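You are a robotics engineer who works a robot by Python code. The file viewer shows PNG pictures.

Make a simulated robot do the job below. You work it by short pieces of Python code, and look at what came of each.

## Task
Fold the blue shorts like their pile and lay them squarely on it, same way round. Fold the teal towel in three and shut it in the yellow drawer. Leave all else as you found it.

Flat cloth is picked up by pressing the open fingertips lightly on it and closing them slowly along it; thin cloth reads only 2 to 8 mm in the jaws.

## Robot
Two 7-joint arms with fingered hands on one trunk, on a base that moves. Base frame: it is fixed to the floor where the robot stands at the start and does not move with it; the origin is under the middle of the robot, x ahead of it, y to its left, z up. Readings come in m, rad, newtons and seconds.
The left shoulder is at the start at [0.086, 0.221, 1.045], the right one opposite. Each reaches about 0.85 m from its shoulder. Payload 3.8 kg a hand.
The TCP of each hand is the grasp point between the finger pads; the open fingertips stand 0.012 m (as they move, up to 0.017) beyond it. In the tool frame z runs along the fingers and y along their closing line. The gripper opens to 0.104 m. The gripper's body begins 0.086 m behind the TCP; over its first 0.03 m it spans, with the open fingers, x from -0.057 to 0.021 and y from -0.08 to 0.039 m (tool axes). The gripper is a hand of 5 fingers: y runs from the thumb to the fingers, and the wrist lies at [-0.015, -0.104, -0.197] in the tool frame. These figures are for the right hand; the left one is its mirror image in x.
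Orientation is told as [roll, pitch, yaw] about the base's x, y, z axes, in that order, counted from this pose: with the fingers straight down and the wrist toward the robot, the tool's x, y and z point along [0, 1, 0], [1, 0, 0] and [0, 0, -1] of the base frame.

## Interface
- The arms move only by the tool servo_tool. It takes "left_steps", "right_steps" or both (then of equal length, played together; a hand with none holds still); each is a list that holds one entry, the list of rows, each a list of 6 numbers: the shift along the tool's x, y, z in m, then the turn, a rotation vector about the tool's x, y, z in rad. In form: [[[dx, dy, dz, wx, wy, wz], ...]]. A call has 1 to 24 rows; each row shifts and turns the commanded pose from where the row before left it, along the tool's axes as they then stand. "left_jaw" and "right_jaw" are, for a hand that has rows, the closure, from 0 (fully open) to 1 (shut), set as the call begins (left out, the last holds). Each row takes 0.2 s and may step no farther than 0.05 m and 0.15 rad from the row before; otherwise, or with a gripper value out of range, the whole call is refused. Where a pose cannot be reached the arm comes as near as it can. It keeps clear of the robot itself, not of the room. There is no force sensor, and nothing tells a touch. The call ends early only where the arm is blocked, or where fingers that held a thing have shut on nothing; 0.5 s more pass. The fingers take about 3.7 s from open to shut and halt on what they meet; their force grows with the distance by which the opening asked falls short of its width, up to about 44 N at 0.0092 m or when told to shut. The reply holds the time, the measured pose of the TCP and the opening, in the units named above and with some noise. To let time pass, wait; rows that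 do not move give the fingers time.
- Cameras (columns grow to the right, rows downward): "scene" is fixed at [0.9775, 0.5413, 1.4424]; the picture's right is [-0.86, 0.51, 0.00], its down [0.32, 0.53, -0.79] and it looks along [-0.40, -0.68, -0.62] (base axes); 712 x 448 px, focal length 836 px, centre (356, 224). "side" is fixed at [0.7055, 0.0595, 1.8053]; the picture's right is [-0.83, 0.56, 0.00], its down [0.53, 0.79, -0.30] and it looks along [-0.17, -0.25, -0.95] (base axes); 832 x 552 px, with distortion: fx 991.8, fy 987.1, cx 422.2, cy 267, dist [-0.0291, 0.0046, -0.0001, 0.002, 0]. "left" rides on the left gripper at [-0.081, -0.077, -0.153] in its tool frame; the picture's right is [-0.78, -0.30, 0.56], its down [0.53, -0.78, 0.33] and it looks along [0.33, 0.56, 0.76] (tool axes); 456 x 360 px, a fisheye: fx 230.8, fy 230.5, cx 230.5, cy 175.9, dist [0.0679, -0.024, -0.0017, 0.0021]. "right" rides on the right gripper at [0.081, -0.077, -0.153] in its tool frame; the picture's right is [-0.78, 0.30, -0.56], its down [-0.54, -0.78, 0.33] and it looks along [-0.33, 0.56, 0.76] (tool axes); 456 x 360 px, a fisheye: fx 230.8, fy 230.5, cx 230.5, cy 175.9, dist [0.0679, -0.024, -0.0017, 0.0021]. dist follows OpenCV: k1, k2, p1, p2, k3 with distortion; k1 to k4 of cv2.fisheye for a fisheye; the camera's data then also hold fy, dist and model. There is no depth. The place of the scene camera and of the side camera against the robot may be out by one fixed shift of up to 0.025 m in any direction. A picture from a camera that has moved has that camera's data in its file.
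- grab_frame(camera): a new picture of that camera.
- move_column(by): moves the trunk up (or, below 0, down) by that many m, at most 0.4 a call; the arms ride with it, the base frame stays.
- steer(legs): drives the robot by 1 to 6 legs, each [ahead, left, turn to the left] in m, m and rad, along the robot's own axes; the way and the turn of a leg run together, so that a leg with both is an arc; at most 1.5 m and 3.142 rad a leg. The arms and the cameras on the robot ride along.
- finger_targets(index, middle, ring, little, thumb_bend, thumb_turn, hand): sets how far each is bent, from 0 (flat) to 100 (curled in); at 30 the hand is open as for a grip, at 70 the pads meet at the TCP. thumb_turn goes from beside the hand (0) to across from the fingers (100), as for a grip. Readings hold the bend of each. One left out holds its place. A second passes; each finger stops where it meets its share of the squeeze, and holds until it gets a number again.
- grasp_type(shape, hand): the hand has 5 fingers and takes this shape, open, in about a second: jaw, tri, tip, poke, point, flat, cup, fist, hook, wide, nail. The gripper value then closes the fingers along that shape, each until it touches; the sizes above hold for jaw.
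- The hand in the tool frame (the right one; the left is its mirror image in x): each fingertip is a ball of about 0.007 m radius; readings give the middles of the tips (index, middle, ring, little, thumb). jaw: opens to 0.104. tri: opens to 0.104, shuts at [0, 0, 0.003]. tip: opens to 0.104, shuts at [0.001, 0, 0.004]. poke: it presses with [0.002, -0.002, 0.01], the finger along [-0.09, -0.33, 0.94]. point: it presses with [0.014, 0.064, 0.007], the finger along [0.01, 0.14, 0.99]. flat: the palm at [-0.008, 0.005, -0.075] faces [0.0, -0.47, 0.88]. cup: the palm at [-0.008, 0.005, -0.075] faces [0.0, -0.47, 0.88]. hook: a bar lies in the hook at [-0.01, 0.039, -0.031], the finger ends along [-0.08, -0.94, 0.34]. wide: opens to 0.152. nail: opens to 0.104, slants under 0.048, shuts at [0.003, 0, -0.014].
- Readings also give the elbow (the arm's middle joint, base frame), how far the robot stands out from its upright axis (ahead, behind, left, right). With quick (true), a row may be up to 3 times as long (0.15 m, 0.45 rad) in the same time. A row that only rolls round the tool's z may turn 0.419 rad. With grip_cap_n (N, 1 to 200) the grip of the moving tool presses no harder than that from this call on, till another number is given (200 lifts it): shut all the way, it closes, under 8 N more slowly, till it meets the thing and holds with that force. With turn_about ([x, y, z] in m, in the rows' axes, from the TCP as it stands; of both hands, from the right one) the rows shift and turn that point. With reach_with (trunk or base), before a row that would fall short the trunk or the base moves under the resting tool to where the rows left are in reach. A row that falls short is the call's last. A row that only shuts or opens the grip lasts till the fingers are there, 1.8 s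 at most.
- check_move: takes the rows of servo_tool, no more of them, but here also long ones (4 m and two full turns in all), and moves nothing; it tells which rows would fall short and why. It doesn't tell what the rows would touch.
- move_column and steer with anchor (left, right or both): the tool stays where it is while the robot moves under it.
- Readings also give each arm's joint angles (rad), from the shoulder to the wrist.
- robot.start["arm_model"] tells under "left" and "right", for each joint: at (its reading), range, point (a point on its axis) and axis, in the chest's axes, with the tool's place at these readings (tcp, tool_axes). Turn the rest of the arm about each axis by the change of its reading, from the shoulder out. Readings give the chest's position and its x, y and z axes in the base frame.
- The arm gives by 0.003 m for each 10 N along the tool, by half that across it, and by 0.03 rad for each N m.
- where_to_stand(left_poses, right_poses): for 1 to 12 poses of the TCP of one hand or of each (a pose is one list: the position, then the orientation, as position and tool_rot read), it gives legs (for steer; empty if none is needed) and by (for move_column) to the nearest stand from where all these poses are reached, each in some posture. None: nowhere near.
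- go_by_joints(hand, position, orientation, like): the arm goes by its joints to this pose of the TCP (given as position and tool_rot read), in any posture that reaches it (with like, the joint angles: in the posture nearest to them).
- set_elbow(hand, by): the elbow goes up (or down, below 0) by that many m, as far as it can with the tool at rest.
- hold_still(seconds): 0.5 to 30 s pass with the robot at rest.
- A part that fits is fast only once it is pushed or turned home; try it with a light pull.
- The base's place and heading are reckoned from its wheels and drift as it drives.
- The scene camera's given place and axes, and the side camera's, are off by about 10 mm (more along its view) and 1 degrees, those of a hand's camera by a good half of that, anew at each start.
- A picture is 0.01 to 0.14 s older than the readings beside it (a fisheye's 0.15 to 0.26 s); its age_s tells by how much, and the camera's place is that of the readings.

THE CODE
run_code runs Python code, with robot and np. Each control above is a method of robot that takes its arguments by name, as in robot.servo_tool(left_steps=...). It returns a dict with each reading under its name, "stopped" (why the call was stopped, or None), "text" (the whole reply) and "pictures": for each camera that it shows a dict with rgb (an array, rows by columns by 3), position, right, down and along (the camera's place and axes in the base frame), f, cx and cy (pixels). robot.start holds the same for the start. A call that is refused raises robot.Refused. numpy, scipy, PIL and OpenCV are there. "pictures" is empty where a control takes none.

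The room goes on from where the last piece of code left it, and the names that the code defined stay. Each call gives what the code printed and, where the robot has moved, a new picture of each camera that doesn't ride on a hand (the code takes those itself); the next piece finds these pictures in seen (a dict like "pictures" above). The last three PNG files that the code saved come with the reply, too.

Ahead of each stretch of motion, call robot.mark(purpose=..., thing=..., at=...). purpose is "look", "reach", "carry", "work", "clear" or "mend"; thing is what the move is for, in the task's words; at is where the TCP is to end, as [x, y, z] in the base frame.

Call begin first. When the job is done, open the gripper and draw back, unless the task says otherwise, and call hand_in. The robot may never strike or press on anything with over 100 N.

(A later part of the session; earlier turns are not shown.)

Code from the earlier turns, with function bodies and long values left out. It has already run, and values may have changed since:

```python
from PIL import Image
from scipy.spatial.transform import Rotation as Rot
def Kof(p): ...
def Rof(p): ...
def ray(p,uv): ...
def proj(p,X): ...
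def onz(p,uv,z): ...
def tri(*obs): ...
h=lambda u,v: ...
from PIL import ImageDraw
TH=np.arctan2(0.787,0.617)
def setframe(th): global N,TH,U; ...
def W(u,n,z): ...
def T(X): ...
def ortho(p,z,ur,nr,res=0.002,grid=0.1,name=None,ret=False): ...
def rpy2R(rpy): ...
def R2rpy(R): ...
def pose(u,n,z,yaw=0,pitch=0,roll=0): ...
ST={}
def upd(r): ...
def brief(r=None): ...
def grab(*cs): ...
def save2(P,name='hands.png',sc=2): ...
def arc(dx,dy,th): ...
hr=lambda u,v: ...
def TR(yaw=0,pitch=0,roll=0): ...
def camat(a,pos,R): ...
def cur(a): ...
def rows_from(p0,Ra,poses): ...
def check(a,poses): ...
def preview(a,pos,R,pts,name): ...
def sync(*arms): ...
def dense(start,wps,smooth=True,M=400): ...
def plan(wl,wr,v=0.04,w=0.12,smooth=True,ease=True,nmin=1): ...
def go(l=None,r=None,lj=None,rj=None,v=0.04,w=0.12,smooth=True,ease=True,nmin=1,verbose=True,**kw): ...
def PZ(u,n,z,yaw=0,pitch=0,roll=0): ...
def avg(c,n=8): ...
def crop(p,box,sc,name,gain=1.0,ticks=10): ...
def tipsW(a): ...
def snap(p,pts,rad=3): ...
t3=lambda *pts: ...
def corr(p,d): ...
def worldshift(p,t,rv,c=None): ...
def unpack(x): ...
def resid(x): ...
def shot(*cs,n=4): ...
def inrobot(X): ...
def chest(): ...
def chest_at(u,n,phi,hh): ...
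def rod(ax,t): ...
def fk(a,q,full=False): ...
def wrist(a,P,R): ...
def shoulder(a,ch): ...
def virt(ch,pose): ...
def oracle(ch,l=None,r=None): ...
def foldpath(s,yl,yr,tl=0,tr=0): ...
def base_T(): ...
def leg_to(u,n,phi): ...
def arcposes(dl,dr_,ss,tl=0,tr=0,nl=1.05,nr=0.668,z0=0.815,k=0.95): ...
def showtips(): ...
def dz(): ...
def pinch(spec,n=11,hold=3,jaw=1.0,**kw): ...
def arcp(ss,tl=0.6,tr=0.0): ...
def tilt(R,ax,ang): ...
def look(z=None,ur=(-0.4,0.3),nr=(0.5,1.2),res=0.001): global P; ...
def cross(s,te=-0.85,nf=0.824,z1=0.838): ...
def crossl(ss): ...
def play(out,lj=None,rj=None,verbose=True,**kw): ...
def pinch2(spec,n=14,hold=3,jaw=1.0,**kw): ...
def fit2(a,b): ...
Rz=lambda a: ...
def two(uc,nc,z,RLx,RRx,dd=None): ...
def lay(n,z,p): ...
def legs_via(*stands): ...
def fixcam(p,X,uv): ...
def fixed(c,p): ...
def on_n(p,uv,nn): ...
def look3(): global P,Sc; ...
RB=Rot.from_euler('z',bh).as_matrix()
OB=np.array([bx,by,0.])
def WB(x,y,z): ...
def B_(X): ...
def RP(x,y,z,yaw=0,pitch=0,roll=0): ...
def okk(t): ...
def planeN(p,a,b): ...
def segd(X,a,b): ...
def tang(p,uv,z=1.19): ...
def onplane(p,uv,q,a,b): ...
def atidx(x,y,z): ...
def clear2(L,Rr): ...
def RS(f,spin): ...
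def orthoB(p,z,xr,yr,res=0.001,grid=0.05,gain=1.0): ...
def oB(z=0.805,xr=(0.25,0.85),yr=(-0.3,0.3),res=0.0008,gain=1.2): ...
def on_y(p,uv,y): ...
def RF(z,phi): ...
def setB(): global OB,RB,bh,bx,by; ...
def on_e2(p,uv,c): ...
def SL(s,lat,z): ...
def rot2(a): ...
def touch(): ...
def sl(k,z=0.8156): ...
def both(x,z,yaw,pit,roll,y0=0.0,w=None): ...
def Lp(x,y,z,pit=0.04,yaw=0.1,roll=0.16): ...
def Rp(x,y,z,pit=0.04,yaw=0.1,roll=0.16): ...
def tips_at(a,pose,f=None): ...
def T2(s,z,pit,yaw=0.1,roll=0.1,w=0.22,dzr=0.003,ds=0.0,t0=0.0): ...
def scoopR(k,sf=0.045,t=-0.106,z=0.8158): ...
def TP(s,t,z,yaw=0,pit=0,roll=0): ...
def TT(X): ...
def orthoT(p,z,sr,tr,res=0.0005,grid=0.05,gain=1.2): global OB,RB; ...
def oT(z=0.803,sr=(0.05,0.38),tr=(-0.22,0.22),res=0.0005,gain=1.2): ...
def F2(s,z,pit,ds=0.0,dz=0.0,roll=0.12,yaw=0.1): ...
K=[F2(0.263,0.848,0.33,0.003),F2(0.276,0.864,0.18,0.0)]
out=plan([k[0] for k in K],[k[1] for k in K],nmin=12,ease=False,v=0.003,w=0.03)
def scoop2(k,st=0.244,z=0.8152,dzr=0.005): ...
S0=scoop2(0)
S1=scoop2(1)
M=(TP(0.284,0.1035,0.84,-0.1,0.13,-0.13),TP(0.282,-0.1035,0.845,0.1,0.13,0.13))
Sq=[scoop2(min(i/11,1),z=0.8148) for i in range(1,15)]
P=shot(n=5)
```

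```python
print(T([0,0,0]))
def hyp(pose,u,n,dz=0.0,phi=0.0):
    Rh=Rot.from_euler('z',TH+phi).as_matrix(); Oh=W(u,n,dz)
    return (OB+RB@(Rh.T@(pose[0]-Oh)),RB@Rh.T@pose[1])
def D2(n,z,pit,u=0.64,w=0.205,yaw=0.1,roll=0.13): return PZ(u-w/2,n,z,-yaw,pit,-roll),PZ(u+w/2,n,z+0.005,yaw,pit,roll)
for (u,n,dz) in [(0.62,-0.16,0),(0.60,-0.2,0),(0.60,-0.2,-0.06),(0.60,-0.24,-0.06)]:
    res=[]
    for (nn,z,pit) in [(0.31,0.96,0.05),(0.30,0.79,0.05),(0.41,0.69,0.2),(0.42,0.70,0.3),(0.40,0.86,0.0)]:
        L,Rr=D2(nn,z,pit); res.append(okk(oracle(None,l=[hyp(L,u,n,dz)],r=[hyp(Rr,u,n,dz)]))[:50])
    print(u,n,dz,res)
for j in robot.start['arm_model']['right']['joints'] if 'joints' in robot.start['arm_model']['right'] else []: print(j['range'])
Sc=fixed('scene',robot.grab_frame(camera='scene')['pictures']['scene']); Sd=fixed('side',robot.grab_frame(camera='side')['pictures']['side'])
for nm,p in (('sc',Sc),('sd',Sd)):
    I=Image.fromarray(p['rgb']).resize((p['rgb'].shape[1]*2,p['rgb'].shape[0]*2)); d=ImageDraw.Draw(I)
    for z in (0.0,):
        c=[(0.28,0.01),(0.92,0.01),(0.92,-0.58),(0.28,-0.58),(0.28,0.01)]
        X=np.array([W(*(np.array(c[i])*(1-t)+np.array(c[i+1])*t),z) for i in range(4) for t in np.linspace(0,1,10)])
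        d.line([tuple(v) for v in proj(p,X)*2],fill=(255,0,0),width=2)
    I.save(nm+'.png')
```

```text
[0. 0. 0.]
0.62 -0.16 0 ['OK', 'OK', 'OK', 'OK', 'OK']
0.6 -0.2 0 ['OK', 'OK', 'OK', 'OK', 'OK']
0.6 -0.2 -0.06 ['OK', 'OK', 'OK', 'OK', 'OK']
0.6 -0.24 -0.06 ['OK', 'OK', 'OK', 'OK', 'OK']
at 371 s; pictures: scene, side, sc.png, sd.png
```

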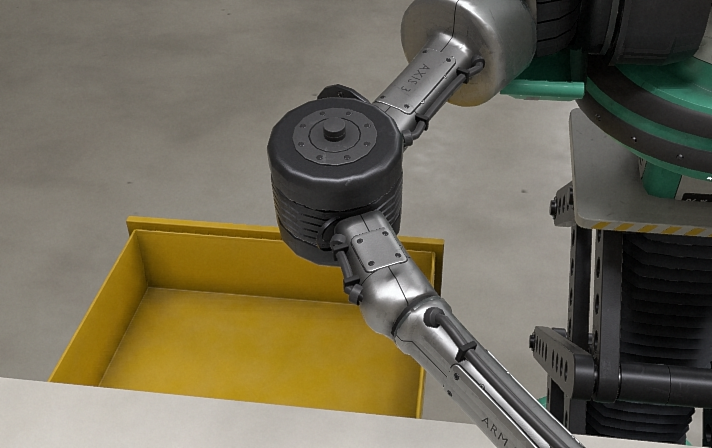

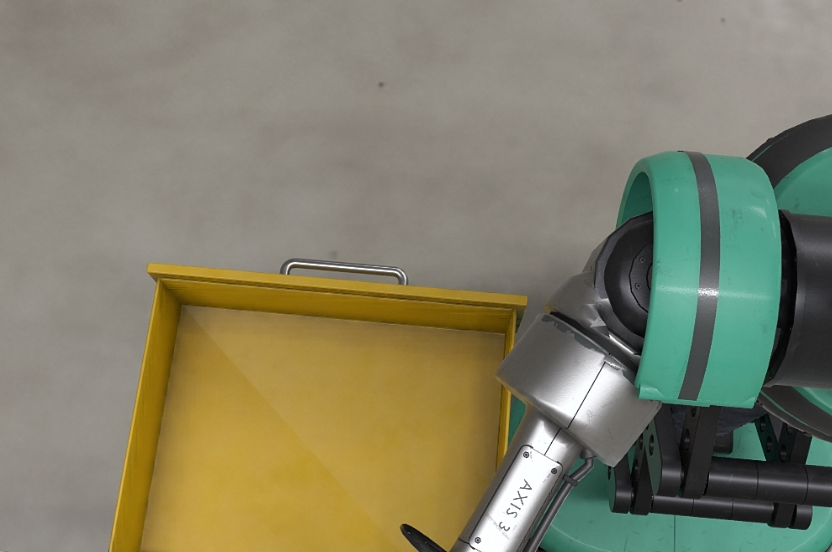

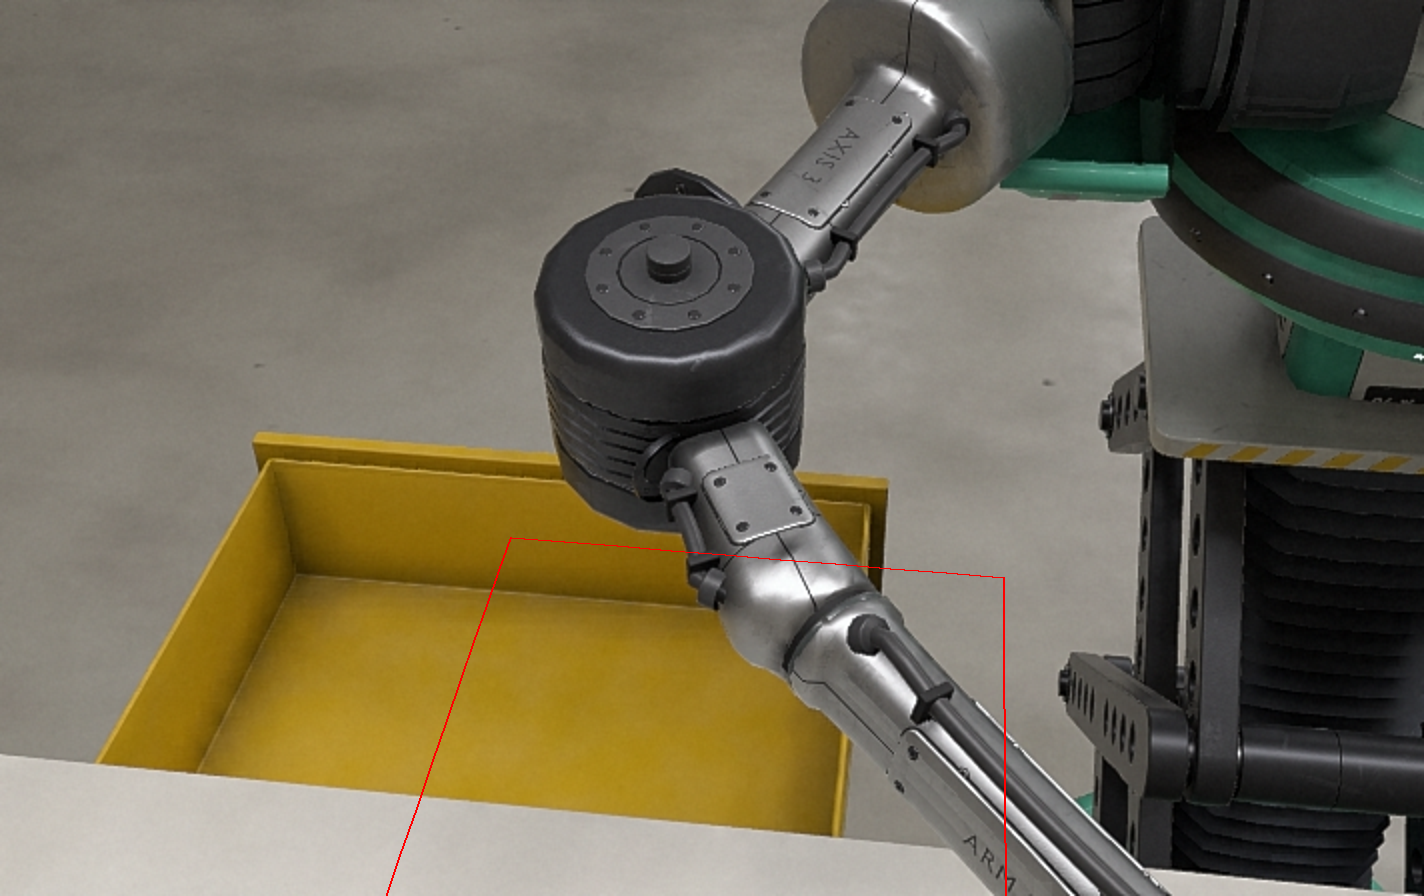

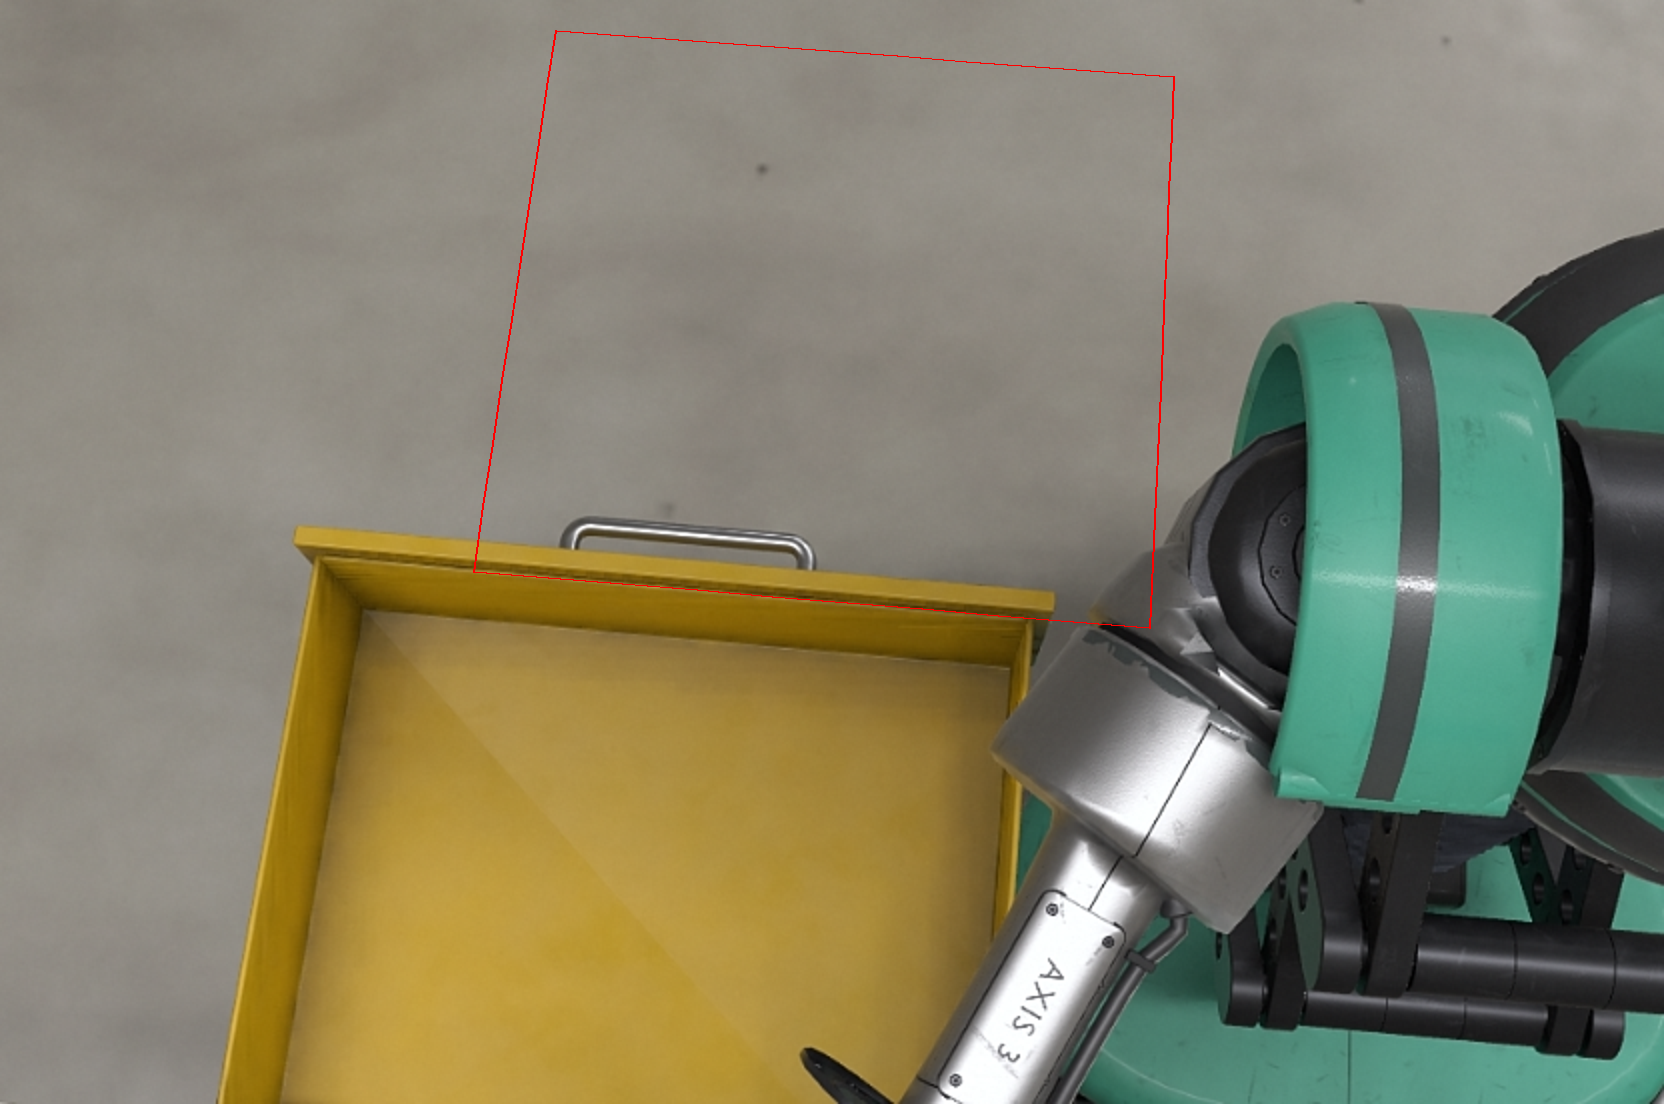

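```python
for (u,n,dz) in [(0.60,-0.22,0),(0.60,-0.24,0),(0.60,-0.26,0),(0.60,-0.24,-0.05),(0.60,-0.27,-0.05)]:
    res=[]
    for (nn,z,pit) in [(0.30,0.79,0.05),(0.39,0.69,0.15),(0.41,0.70,0.2)]:
        L,Rr=D2(nn,z,pit); res.append(okk(oracle(None,l=[hyp(L,u,n,dz)],r=[hyp(Rr,u,n,dz)]))[:50])
    Lr=hyp(PZ(u-0.25,n+0.45,0.92,-0.1,-0.2,-0.1),u,n,dz)
    seq=[PZ(0.70,0.30,0.85,0.1,-0.1,0.1),PZ(0.64,0.12,0.83,0.1,-0.2,0.05),PZ(0.63,0.115,0.685,0.05,-0.25,0.05),PZ(0.63,0.30,0.685,0.05,-0.35,0.05),PZ(0.63,0.46,0.685,0.05,-0.45,0.05)]
    res.append(okk(oracle(None,l=[Lr]*5,r=[hyp(p,u,n,dz) for p in seq]))[:150])
    print(u,n,dz,res)
```

```text
0.6 -0.22 0 ['OK', 'OK', 'OK', 'right hand would fall short: row 2 (row 2: joint 4 at its end (1 is at the shoulder); short by 0.023 m and 0.017 rad; another posture of the arm reach']
0.6 -0.24 0 ['OK', 'OK', 'OK', 'OK']
0.6 -0.26 0 ['OK', 'OK', 'OK', 'OK']
0.6 -0.24 -0.05 ['OK', 'OK', 'OK', 'right hand would fall short: row 2 (row 2: joint 4 at its end (1 is at the shoulder); short by 0.035 m and 0.017 rad; another posture of the arm reach']
0.6 -0.27 -0.05 ['OK', 'OK', 'OK', 'OK']
at 371 s; pictures: scene, side
```

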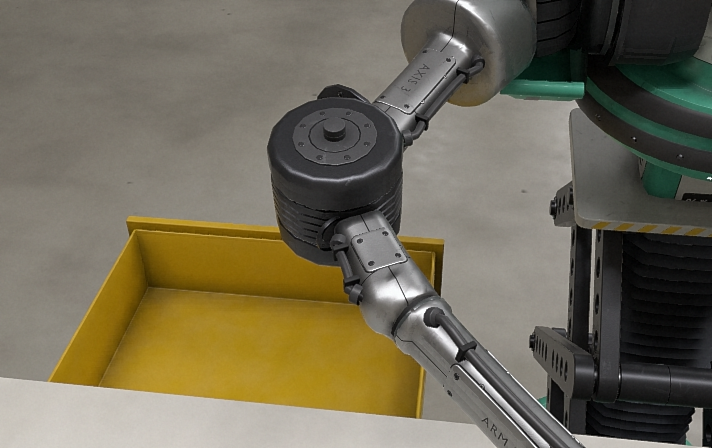

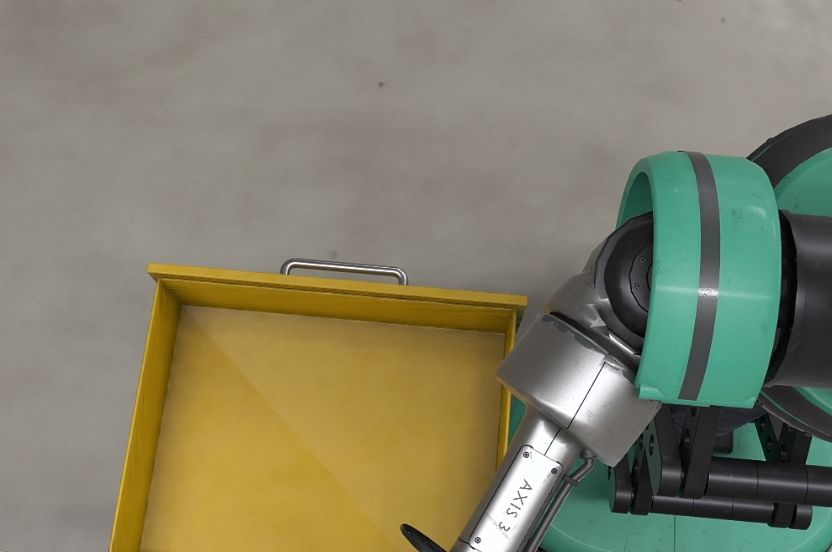

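```python
print(B_(cur('left')[0]),B_(cur('right')[0]))
def C2(x,z,pit,y0=-0.005,rot=0.0,w=0.206,yaw=0.1,roll=0.13):
    return RP(x-rot*w/2,y0+w/2,z,rot-yaw,pit,-roll),RP(x+rot*w/2,y0-w/2,z+0.005,rot+yaw,pit,roll)
K=[C2(0.585,0.86,0.27,-0.005,-0.045),C2(0.555,0.915,0.17,-0.004,-0.04),C2(0.55,0.97,0.08,-0.005,0.0)]
print(okk(oracle(None,l=[k[0] for k in K],r=[k[1] for k in K])),[clear2(*k) for k in K])
robot.mark(purpose='carry',thing='teal towel',at=[float(v) for v in K[-1][1][0]])
r=go(l=[k[0] for k in K],r=[k[1] for k in K],v=0.013,w=0.05)
for a in ('left','right'): print(a,B_(cur(a)[0]),ST[a+'_fingertips'],ST[a+'_bend'])
P=shot(n=5); save2(P)
```

```text
[0.6103 0.0983 0.8149] [ 0.5998 -0.1062  0.8207]
OK [[0.093, 0.181, 0.185, 0.296, 0.206], [0.096, 0.184, 0.188, 0.301, 0.206], [0.099, 0.187, 0.191, 0.304, 0.206]]
t 374.6 stopped None base [0.258, 0.077, 0.873] baseT [0.1502 0.2235] chest [0.1511 0.2428 1.1376]
  left [0.0569 0.7746 0.9699] rpy [-0.125   0.084  -0.1098] w 0.0 elbow [-0.2335  0.5098  1.0399] q [1.265, 0.682, -0.899, 1.873, 0.944, -1.559, 0.878]
  right [0.2633 0.7728 0.975 ] rpy [0.129  0.084  0.0902] w 0.0 elbow [0.5739 0.4922 1.144 ] q [1.775, 0.846, -1.494, 1.874, 1.236, -1.246, 1.026]
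  err left [-0.      0.0004 -0.0001] [ 0.0008  0.0063 -0.0014]
  err right [0.0003 0.0003 0.    ] [-0.0039  0.0014 -0.0009]
left [0.5504 0.098  0.9699] [[-0.0061, 0.004, 0.0042], [0.0121, 0.0039, 0.0061], [0.0272, 0.0007, 0.0006], [0.0421, 0.0009, -0.0123], [-0.0003, -0.0142, 0.0028]] [68.0, 70.0, 72.0, 72.0, 66.0, 100.0]
right [ 0.5503 -0.1083  0.975 ] [[0.0064, 0.0032, 0.0045], [-0.0116, 0.0027, 0.0052], [-0.0288, 0.0011, 0.0005], [-0.0421, 0.002, -0.012], [-0.0002, -0.0146, 0.0036]] [70.0, 70.0, 71.0, 72.0, 64.0, 100.0]
at 375 s; pictures: scene, side, hands.png
```

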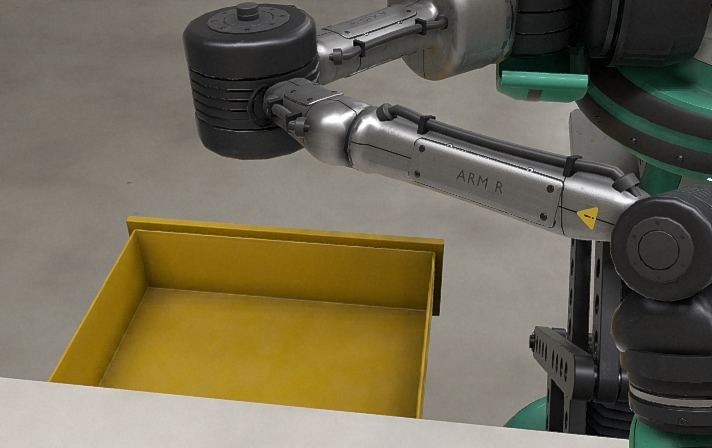

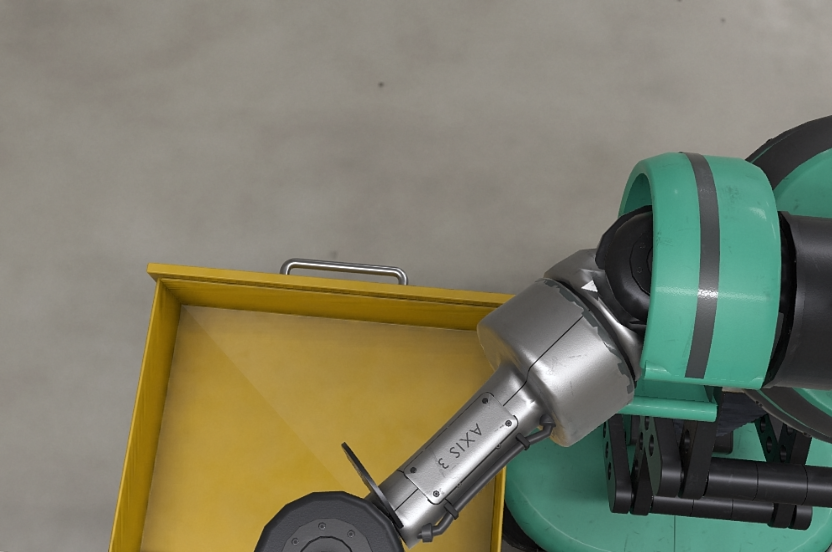

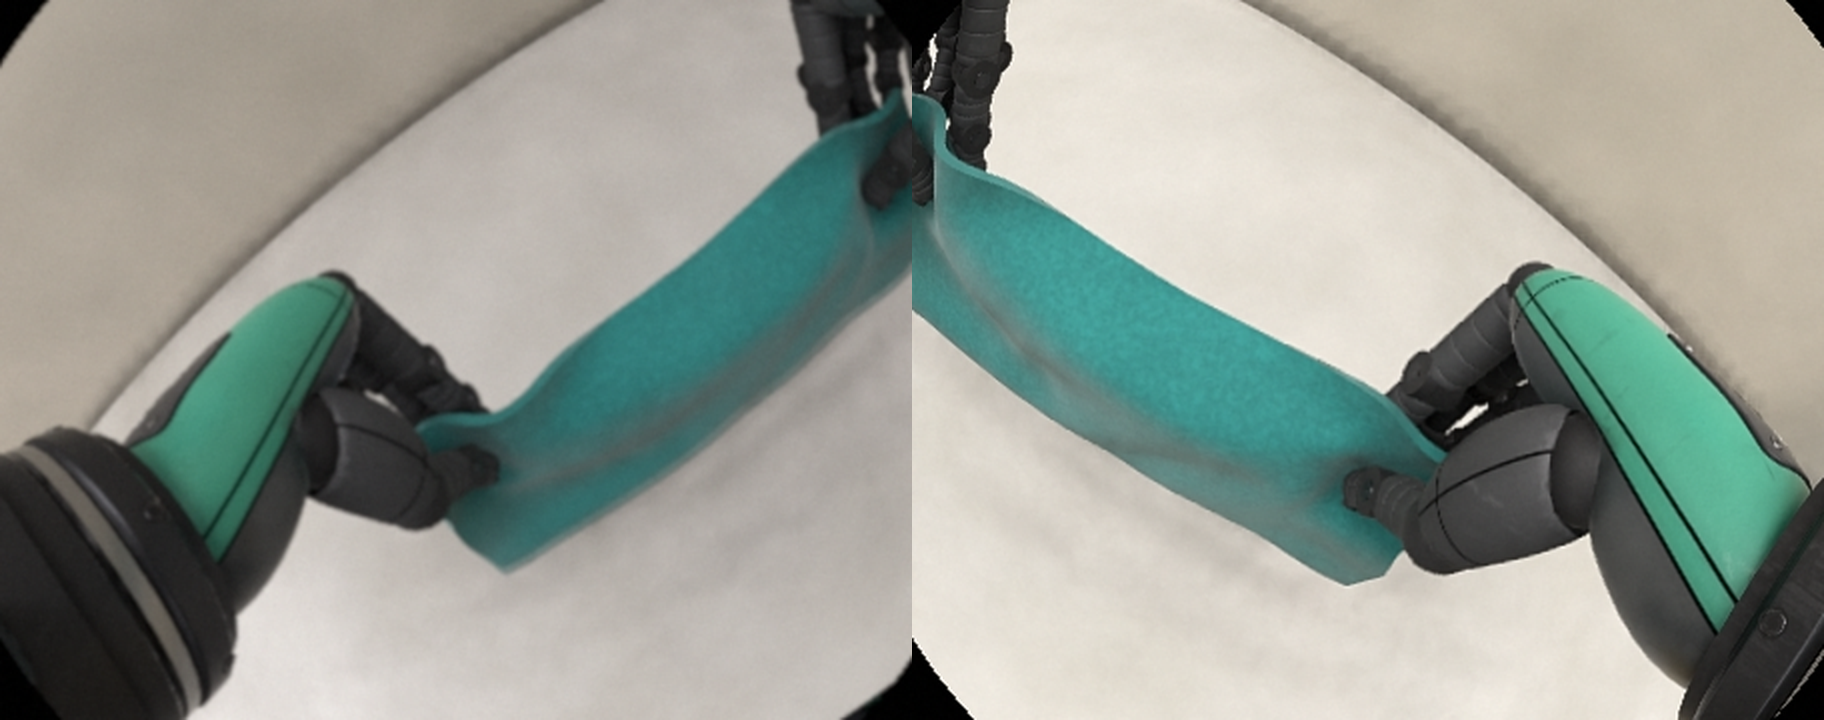

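```python
legs=legs_via((0.165,-0.04,0.0),(0.635,-0.25,0.0)); print(legs)
robot.mark(purpose='carry',thing='teal towel',at=[float(v) for v in W(0.743,0.30,0.975)])
r=upd(robot.steer(legs=[[float(v) for v in l] for l in legs])); sync(); setB(); brief()
for a in ('left','right'): print(a,B_(cur(a)[0]),ST[a+'_fingertips'],ST[a+'_bend'])
P=shot(n=5); save2(P)
```

```text
[[-0.263396511130604, -0.015967528966677722, 0.008790701214118846], [np.float64(-0.21), np.float64(-0.4699999999999999), 0]]
t 381.0 stopped None base [0.3311, -0.6035, 0.884] baseT [ 0.6393 -0.2553] chest [ 0.6401 -0.2367  1.1377]
  left [0.5399 0.2938 0.9703] rpy [-0.133   0.078  -0.1018] w 0.0 elbow [0.2504 0.0249 1.0391] q [1.26, 0.688, -0.895, 1.878, 0.944, -1.548, 0.878]
  right [0.746  0.2942 0.9751] rpy [0.131  0.08   0.1022] w 0.0 elbow [1.0601 0.0183 1.143 ] q [1.773, 0.848, -1.494, 1.878, 1.232, -1.244, 1.028]
left [0.5493 0.0981 0.9703] [[-0.0061, 0.004, 0.0042], [0.0121, 0.0039, 0.0061], [0.0272, 0.0007, 0.0006], [0.0421, 0.0009, -0.0123], [-0.0003, -0.0142, 0.0028]] [68.0, 70.0, 72.0, 72.0, 66.0, 100.0]
right [ 0.5493 -0.108   0.9751] [[0.0064, 0.0032, 0.0045], [-0.0116, 0.0027, 0.0052], [-0.0288, 0.0011, 0.0005], [-0.0421, 0.002, -0.012], [-0.0002, -0.0146, 0.0036]] [70.0, 70.0, 71.0, 72.0, 64.0, 100.0]
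at 382 s; pictures: scene, side, hands.png
```

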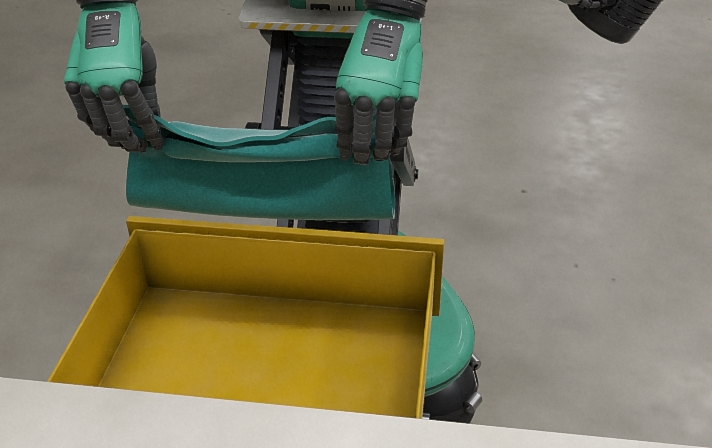

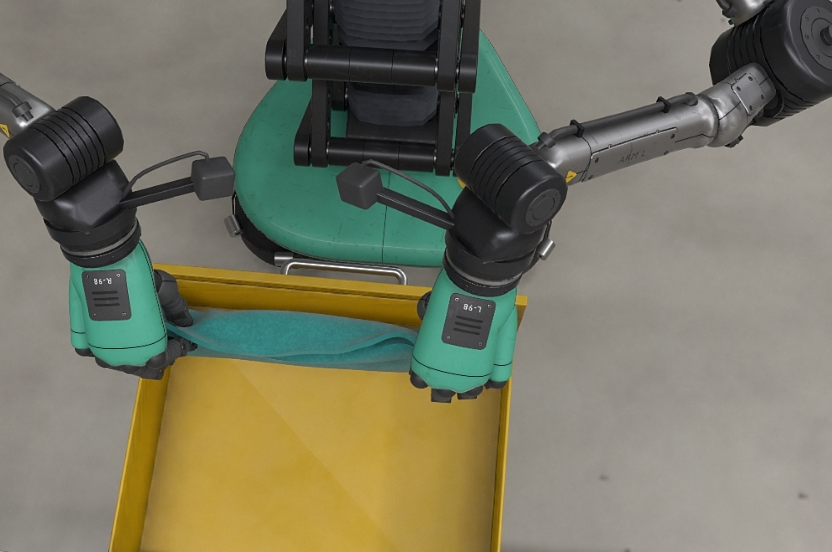

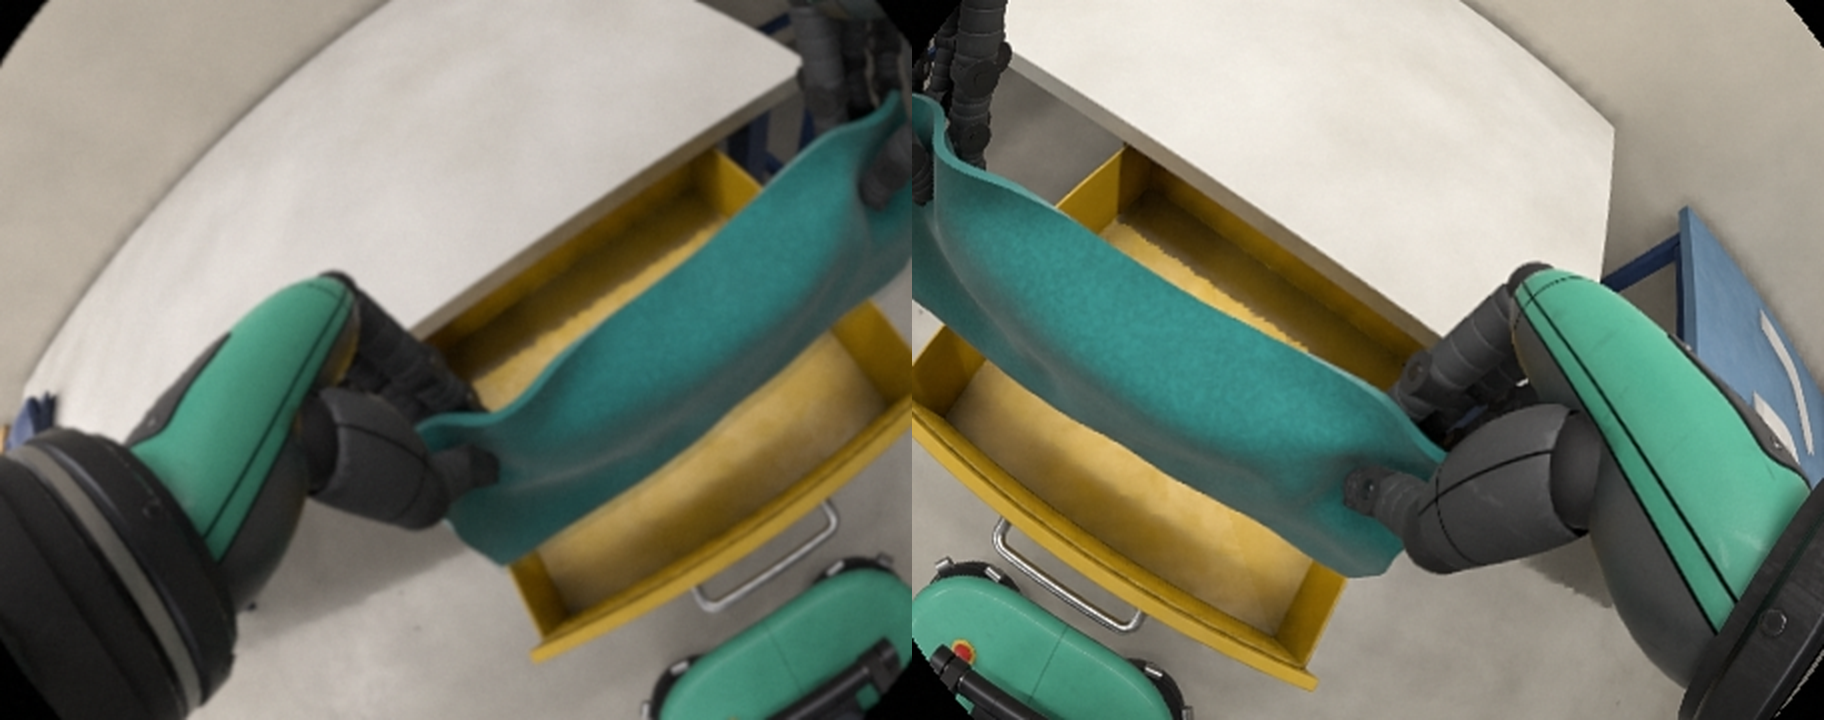

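```python
P=shot(n=6)
crop(P['left'],(190,50,456,350),5,'a.png',1.4,20)
crop(P['right'],(0,50,280,360),5,'b.png',1.3,20)
oB(0.77,(0.35,0.85),(-0.28,0.28),0.00065,1.3)
```

```text
at 382 s; pictures: a.png, b.png, o.png
```

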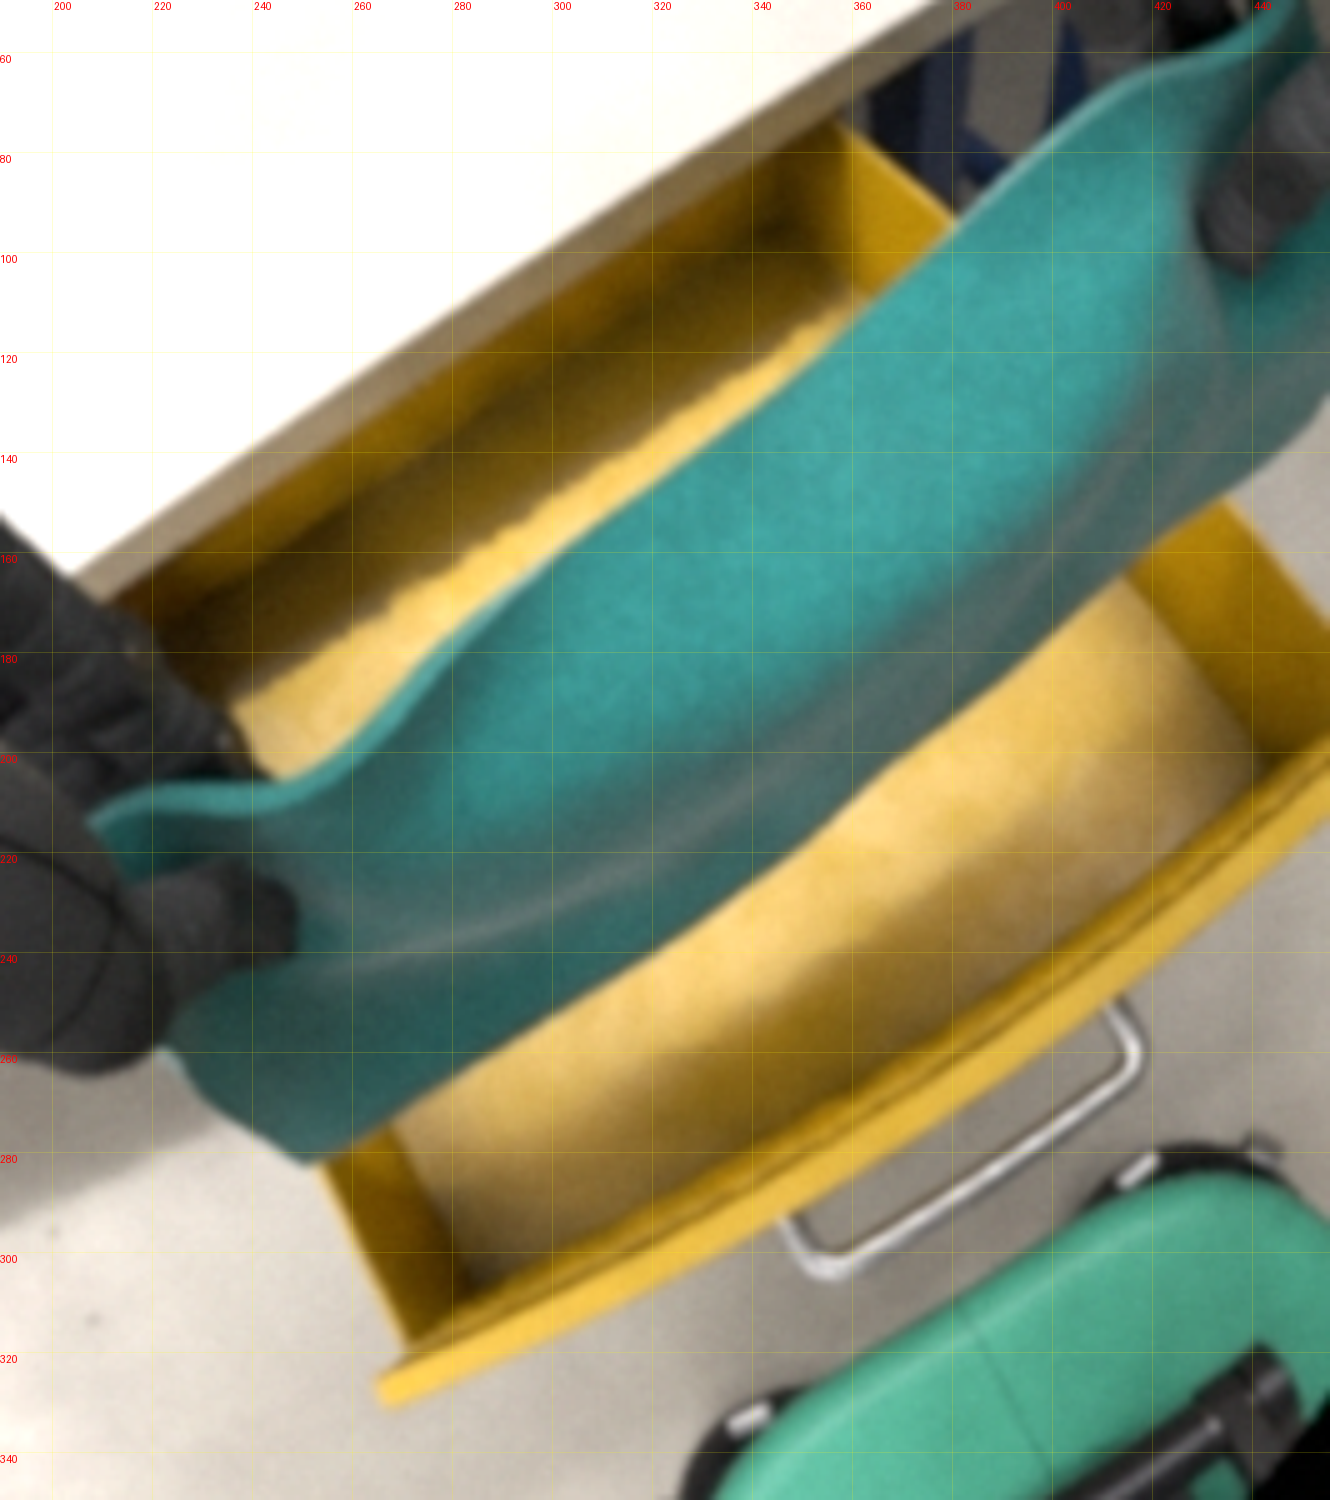

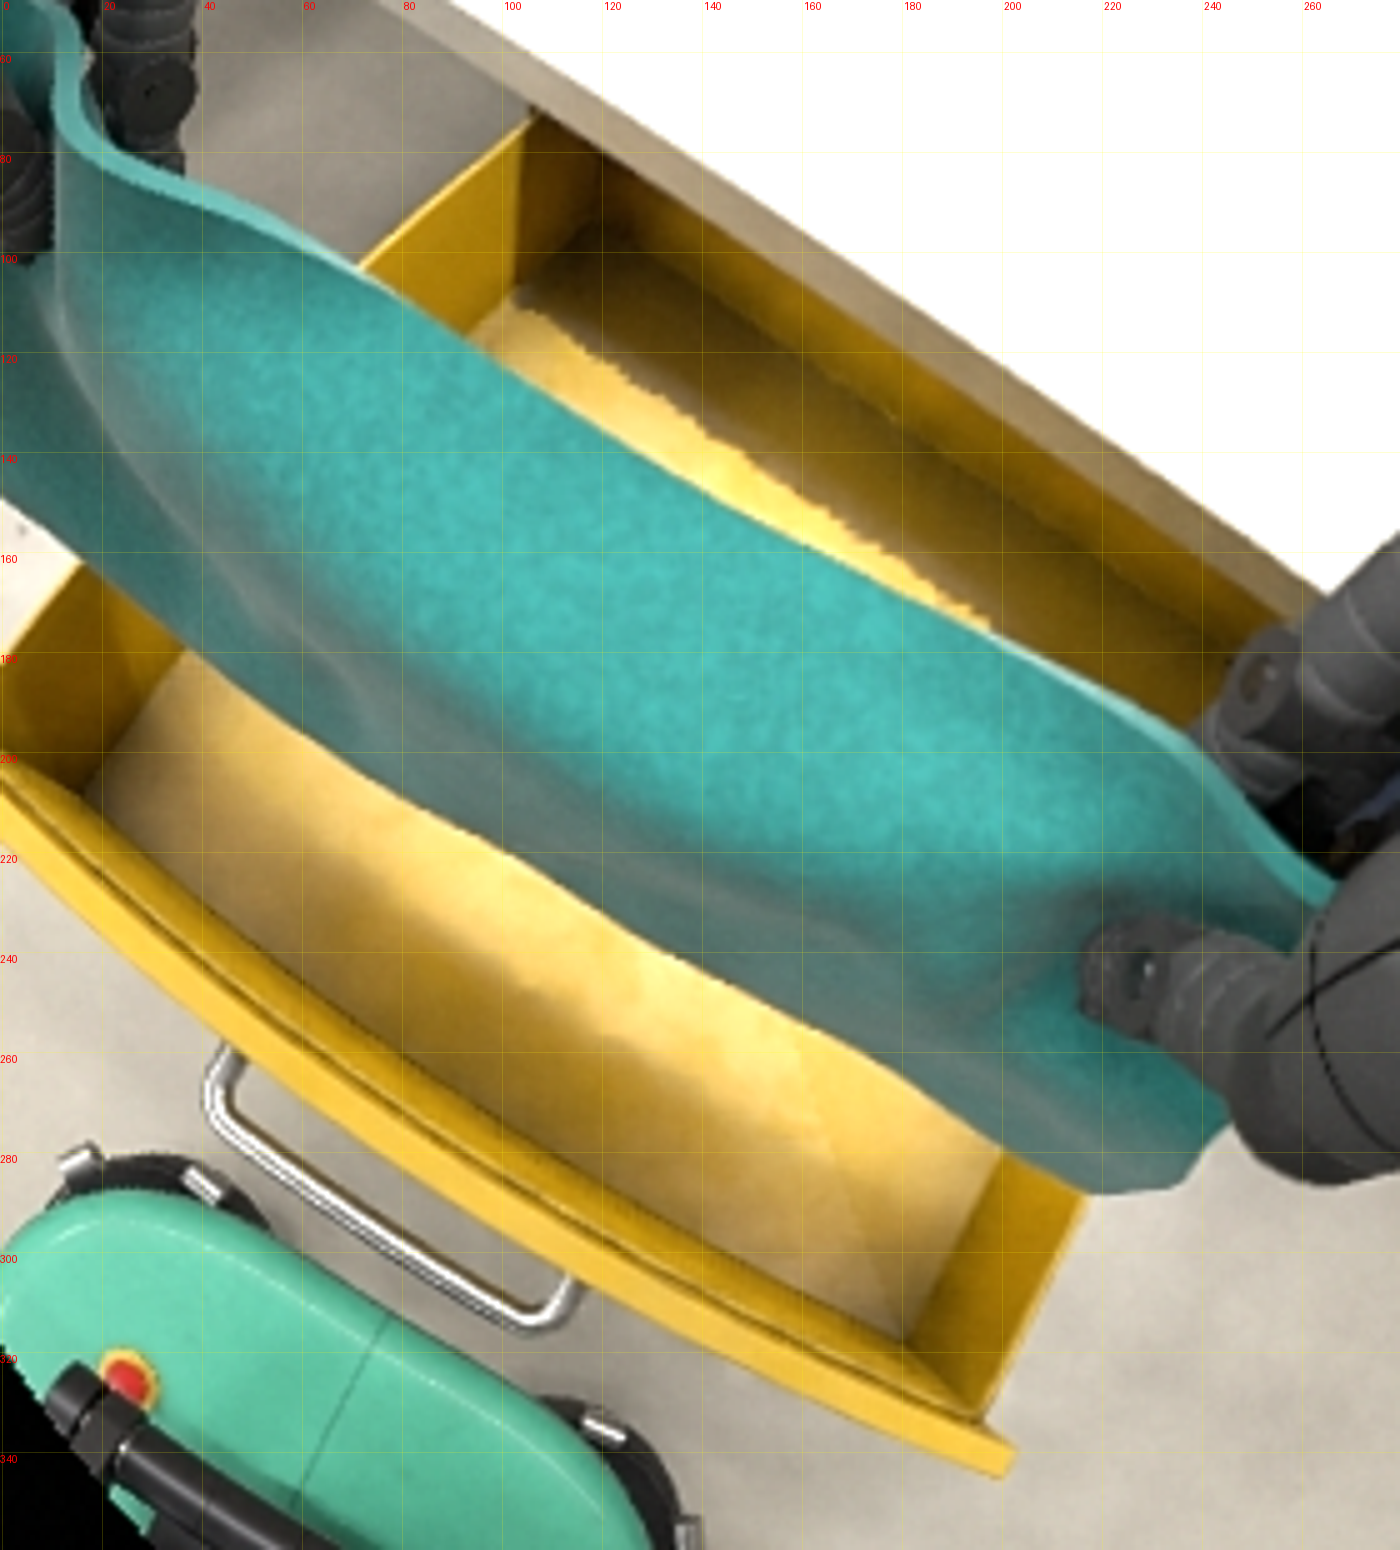

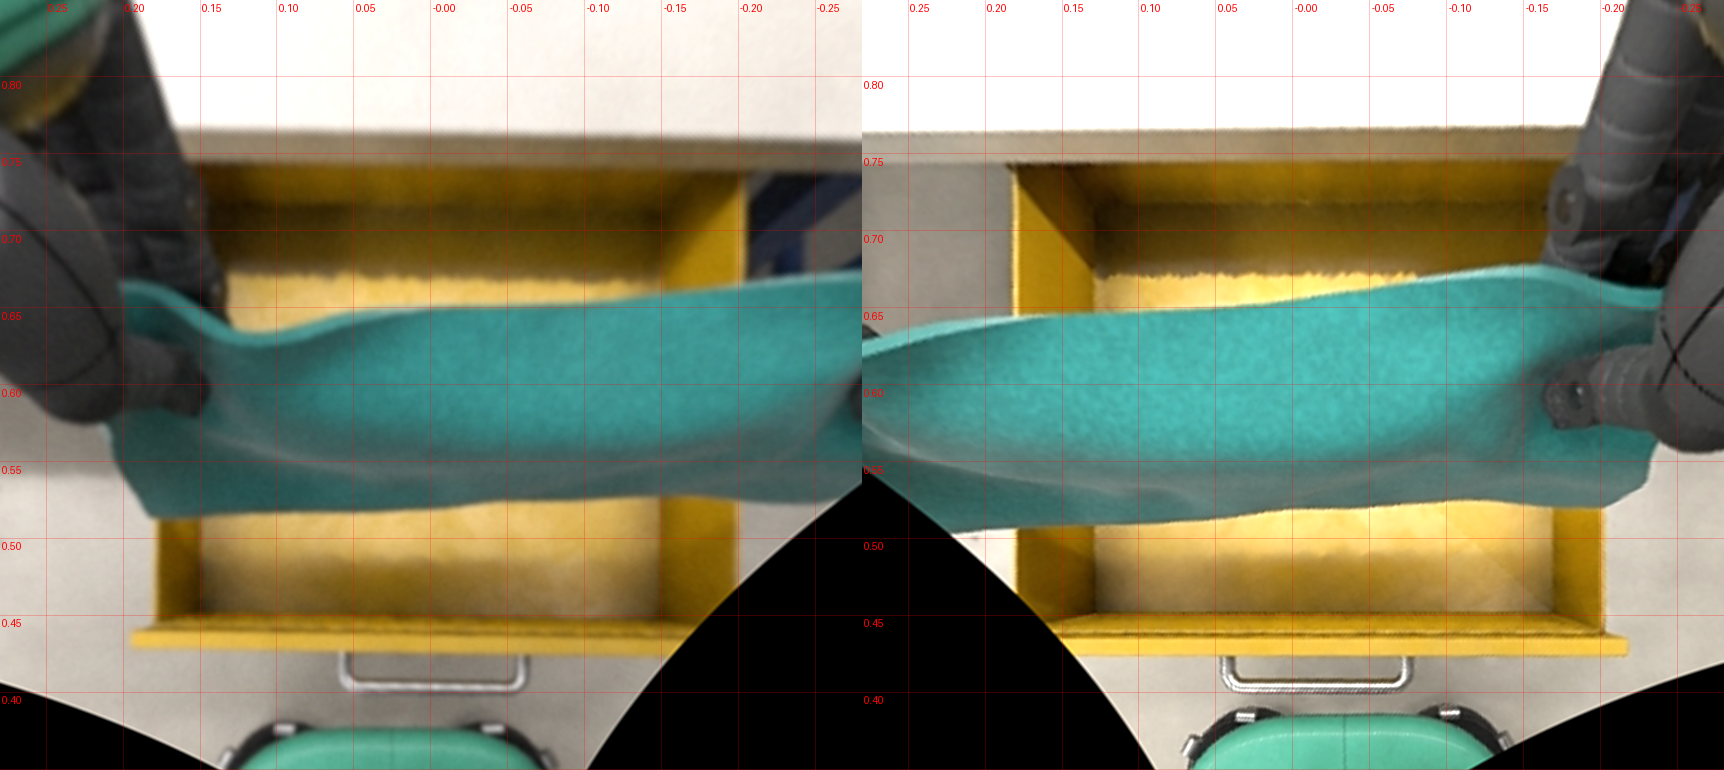

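```python
Pl,Pr=P['left'],P['right']
for nm,ul,ur in [('floor NL',(284,309),(16,208)),('floor NR',(442,201),(181,318)),('handle L',(354,303),(42,270)),('handle R',(417,261),(107,314)),('rim far R',(357,74),(262,172))]:
    X,e=tri((Pl,[ul]),(Pr,[ur])); print(nm,B_(X),e)
for z in (0.65,0.66,0.67):
    print(z,B_(onz(Pl,[(284,309),(442,201)],z)).tolist(),B_(onz(Pr,[(16,208),(181,318)],z)).tolist())
Sc=fixed('scene',robot.grab_frame(camera='scene')['pictures']['scene']); Sd=fixed('side',robot.grab_frame(camera='side')['pictures']['side'])
for a in ('left','right'): print(a,proj(Sc,tipsW(a)).round(1).tolist())
for nm,u1,u2 in [('floor NR',(148,287),(181,306)),('floor NL',(424,310),(504,333)),('panel TR',(128,217),(148,264)),('panel TL',(444,240),(527,297))]:
    X,e=tri((Sc,[u1]),(Sd,[u2])); print(nm,B_(X),T(X),e)
crop(Sc,(50,60,460,260),4,'a.png',1.2,20)
```

```text
floor NL [0.4421 0.1848 0.6583] [0.0007, 0.0007]
floor NR [ 0.4422 -0.2065  0.6553] [0.0016, 0.0016]
handle L [0.3942 0.0562 0.7107] [0.0015, 0.0015]
handle R [ 0.3933 -0.0735  0.7117] [0.0007, 0.0007]
rim far R [ 0.6887 -0.154   0.8497] [0.0076, 0.0076]
0.65 [[0.4421, 0.1871, 0.65], [0.4434, -0.2093, 0.65]] [[0.4405, 0.1891, 0.65], [0.4399, -0.208, 0.65]]
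0.66 [[0.4429, 0.1842, 0.66], [0.4441, -0.2042, 0.66]] [[0.4415, 0.184, 0.66], [0.441, -0.2048, 0.66]]
0.67 [[0.4436, 0.1814, 0.67], [0.4448, -0.1991, 0.67]] [[0.4426, 0.179, 0.67], [0.442, -0.2016, 0.67]]
left [[340.5, 140.9], [357.1, 146.2], [372.3, 143.5], [387.7, 137.0], [350.1, 131.1]]
right [[163.5, 125.7], [147.6, 127.6], [131.3, 124.7], [115.4, 116.9], [160.6, 116.0]]
floor NR [ 0.4752 -0.1961  0.6604] [0.8343 0.2203 0.6604] [0.001, 0.001]
floor NL [0.4763 0.1882 0.6622] [0.4501 0.2205 0.6622] [0.0014, 0.0014]
panel TR [ 0.4572 -0.2111  0.7671] [0.8493 0.2023 0.7671] [0.0002, 0.0002]
panel TL [0.4608 0.206  0.771 ] [0.4323 0.205  0.771 ] [0.0006, 0.0006]
at 382 s; pictures: a.png
```

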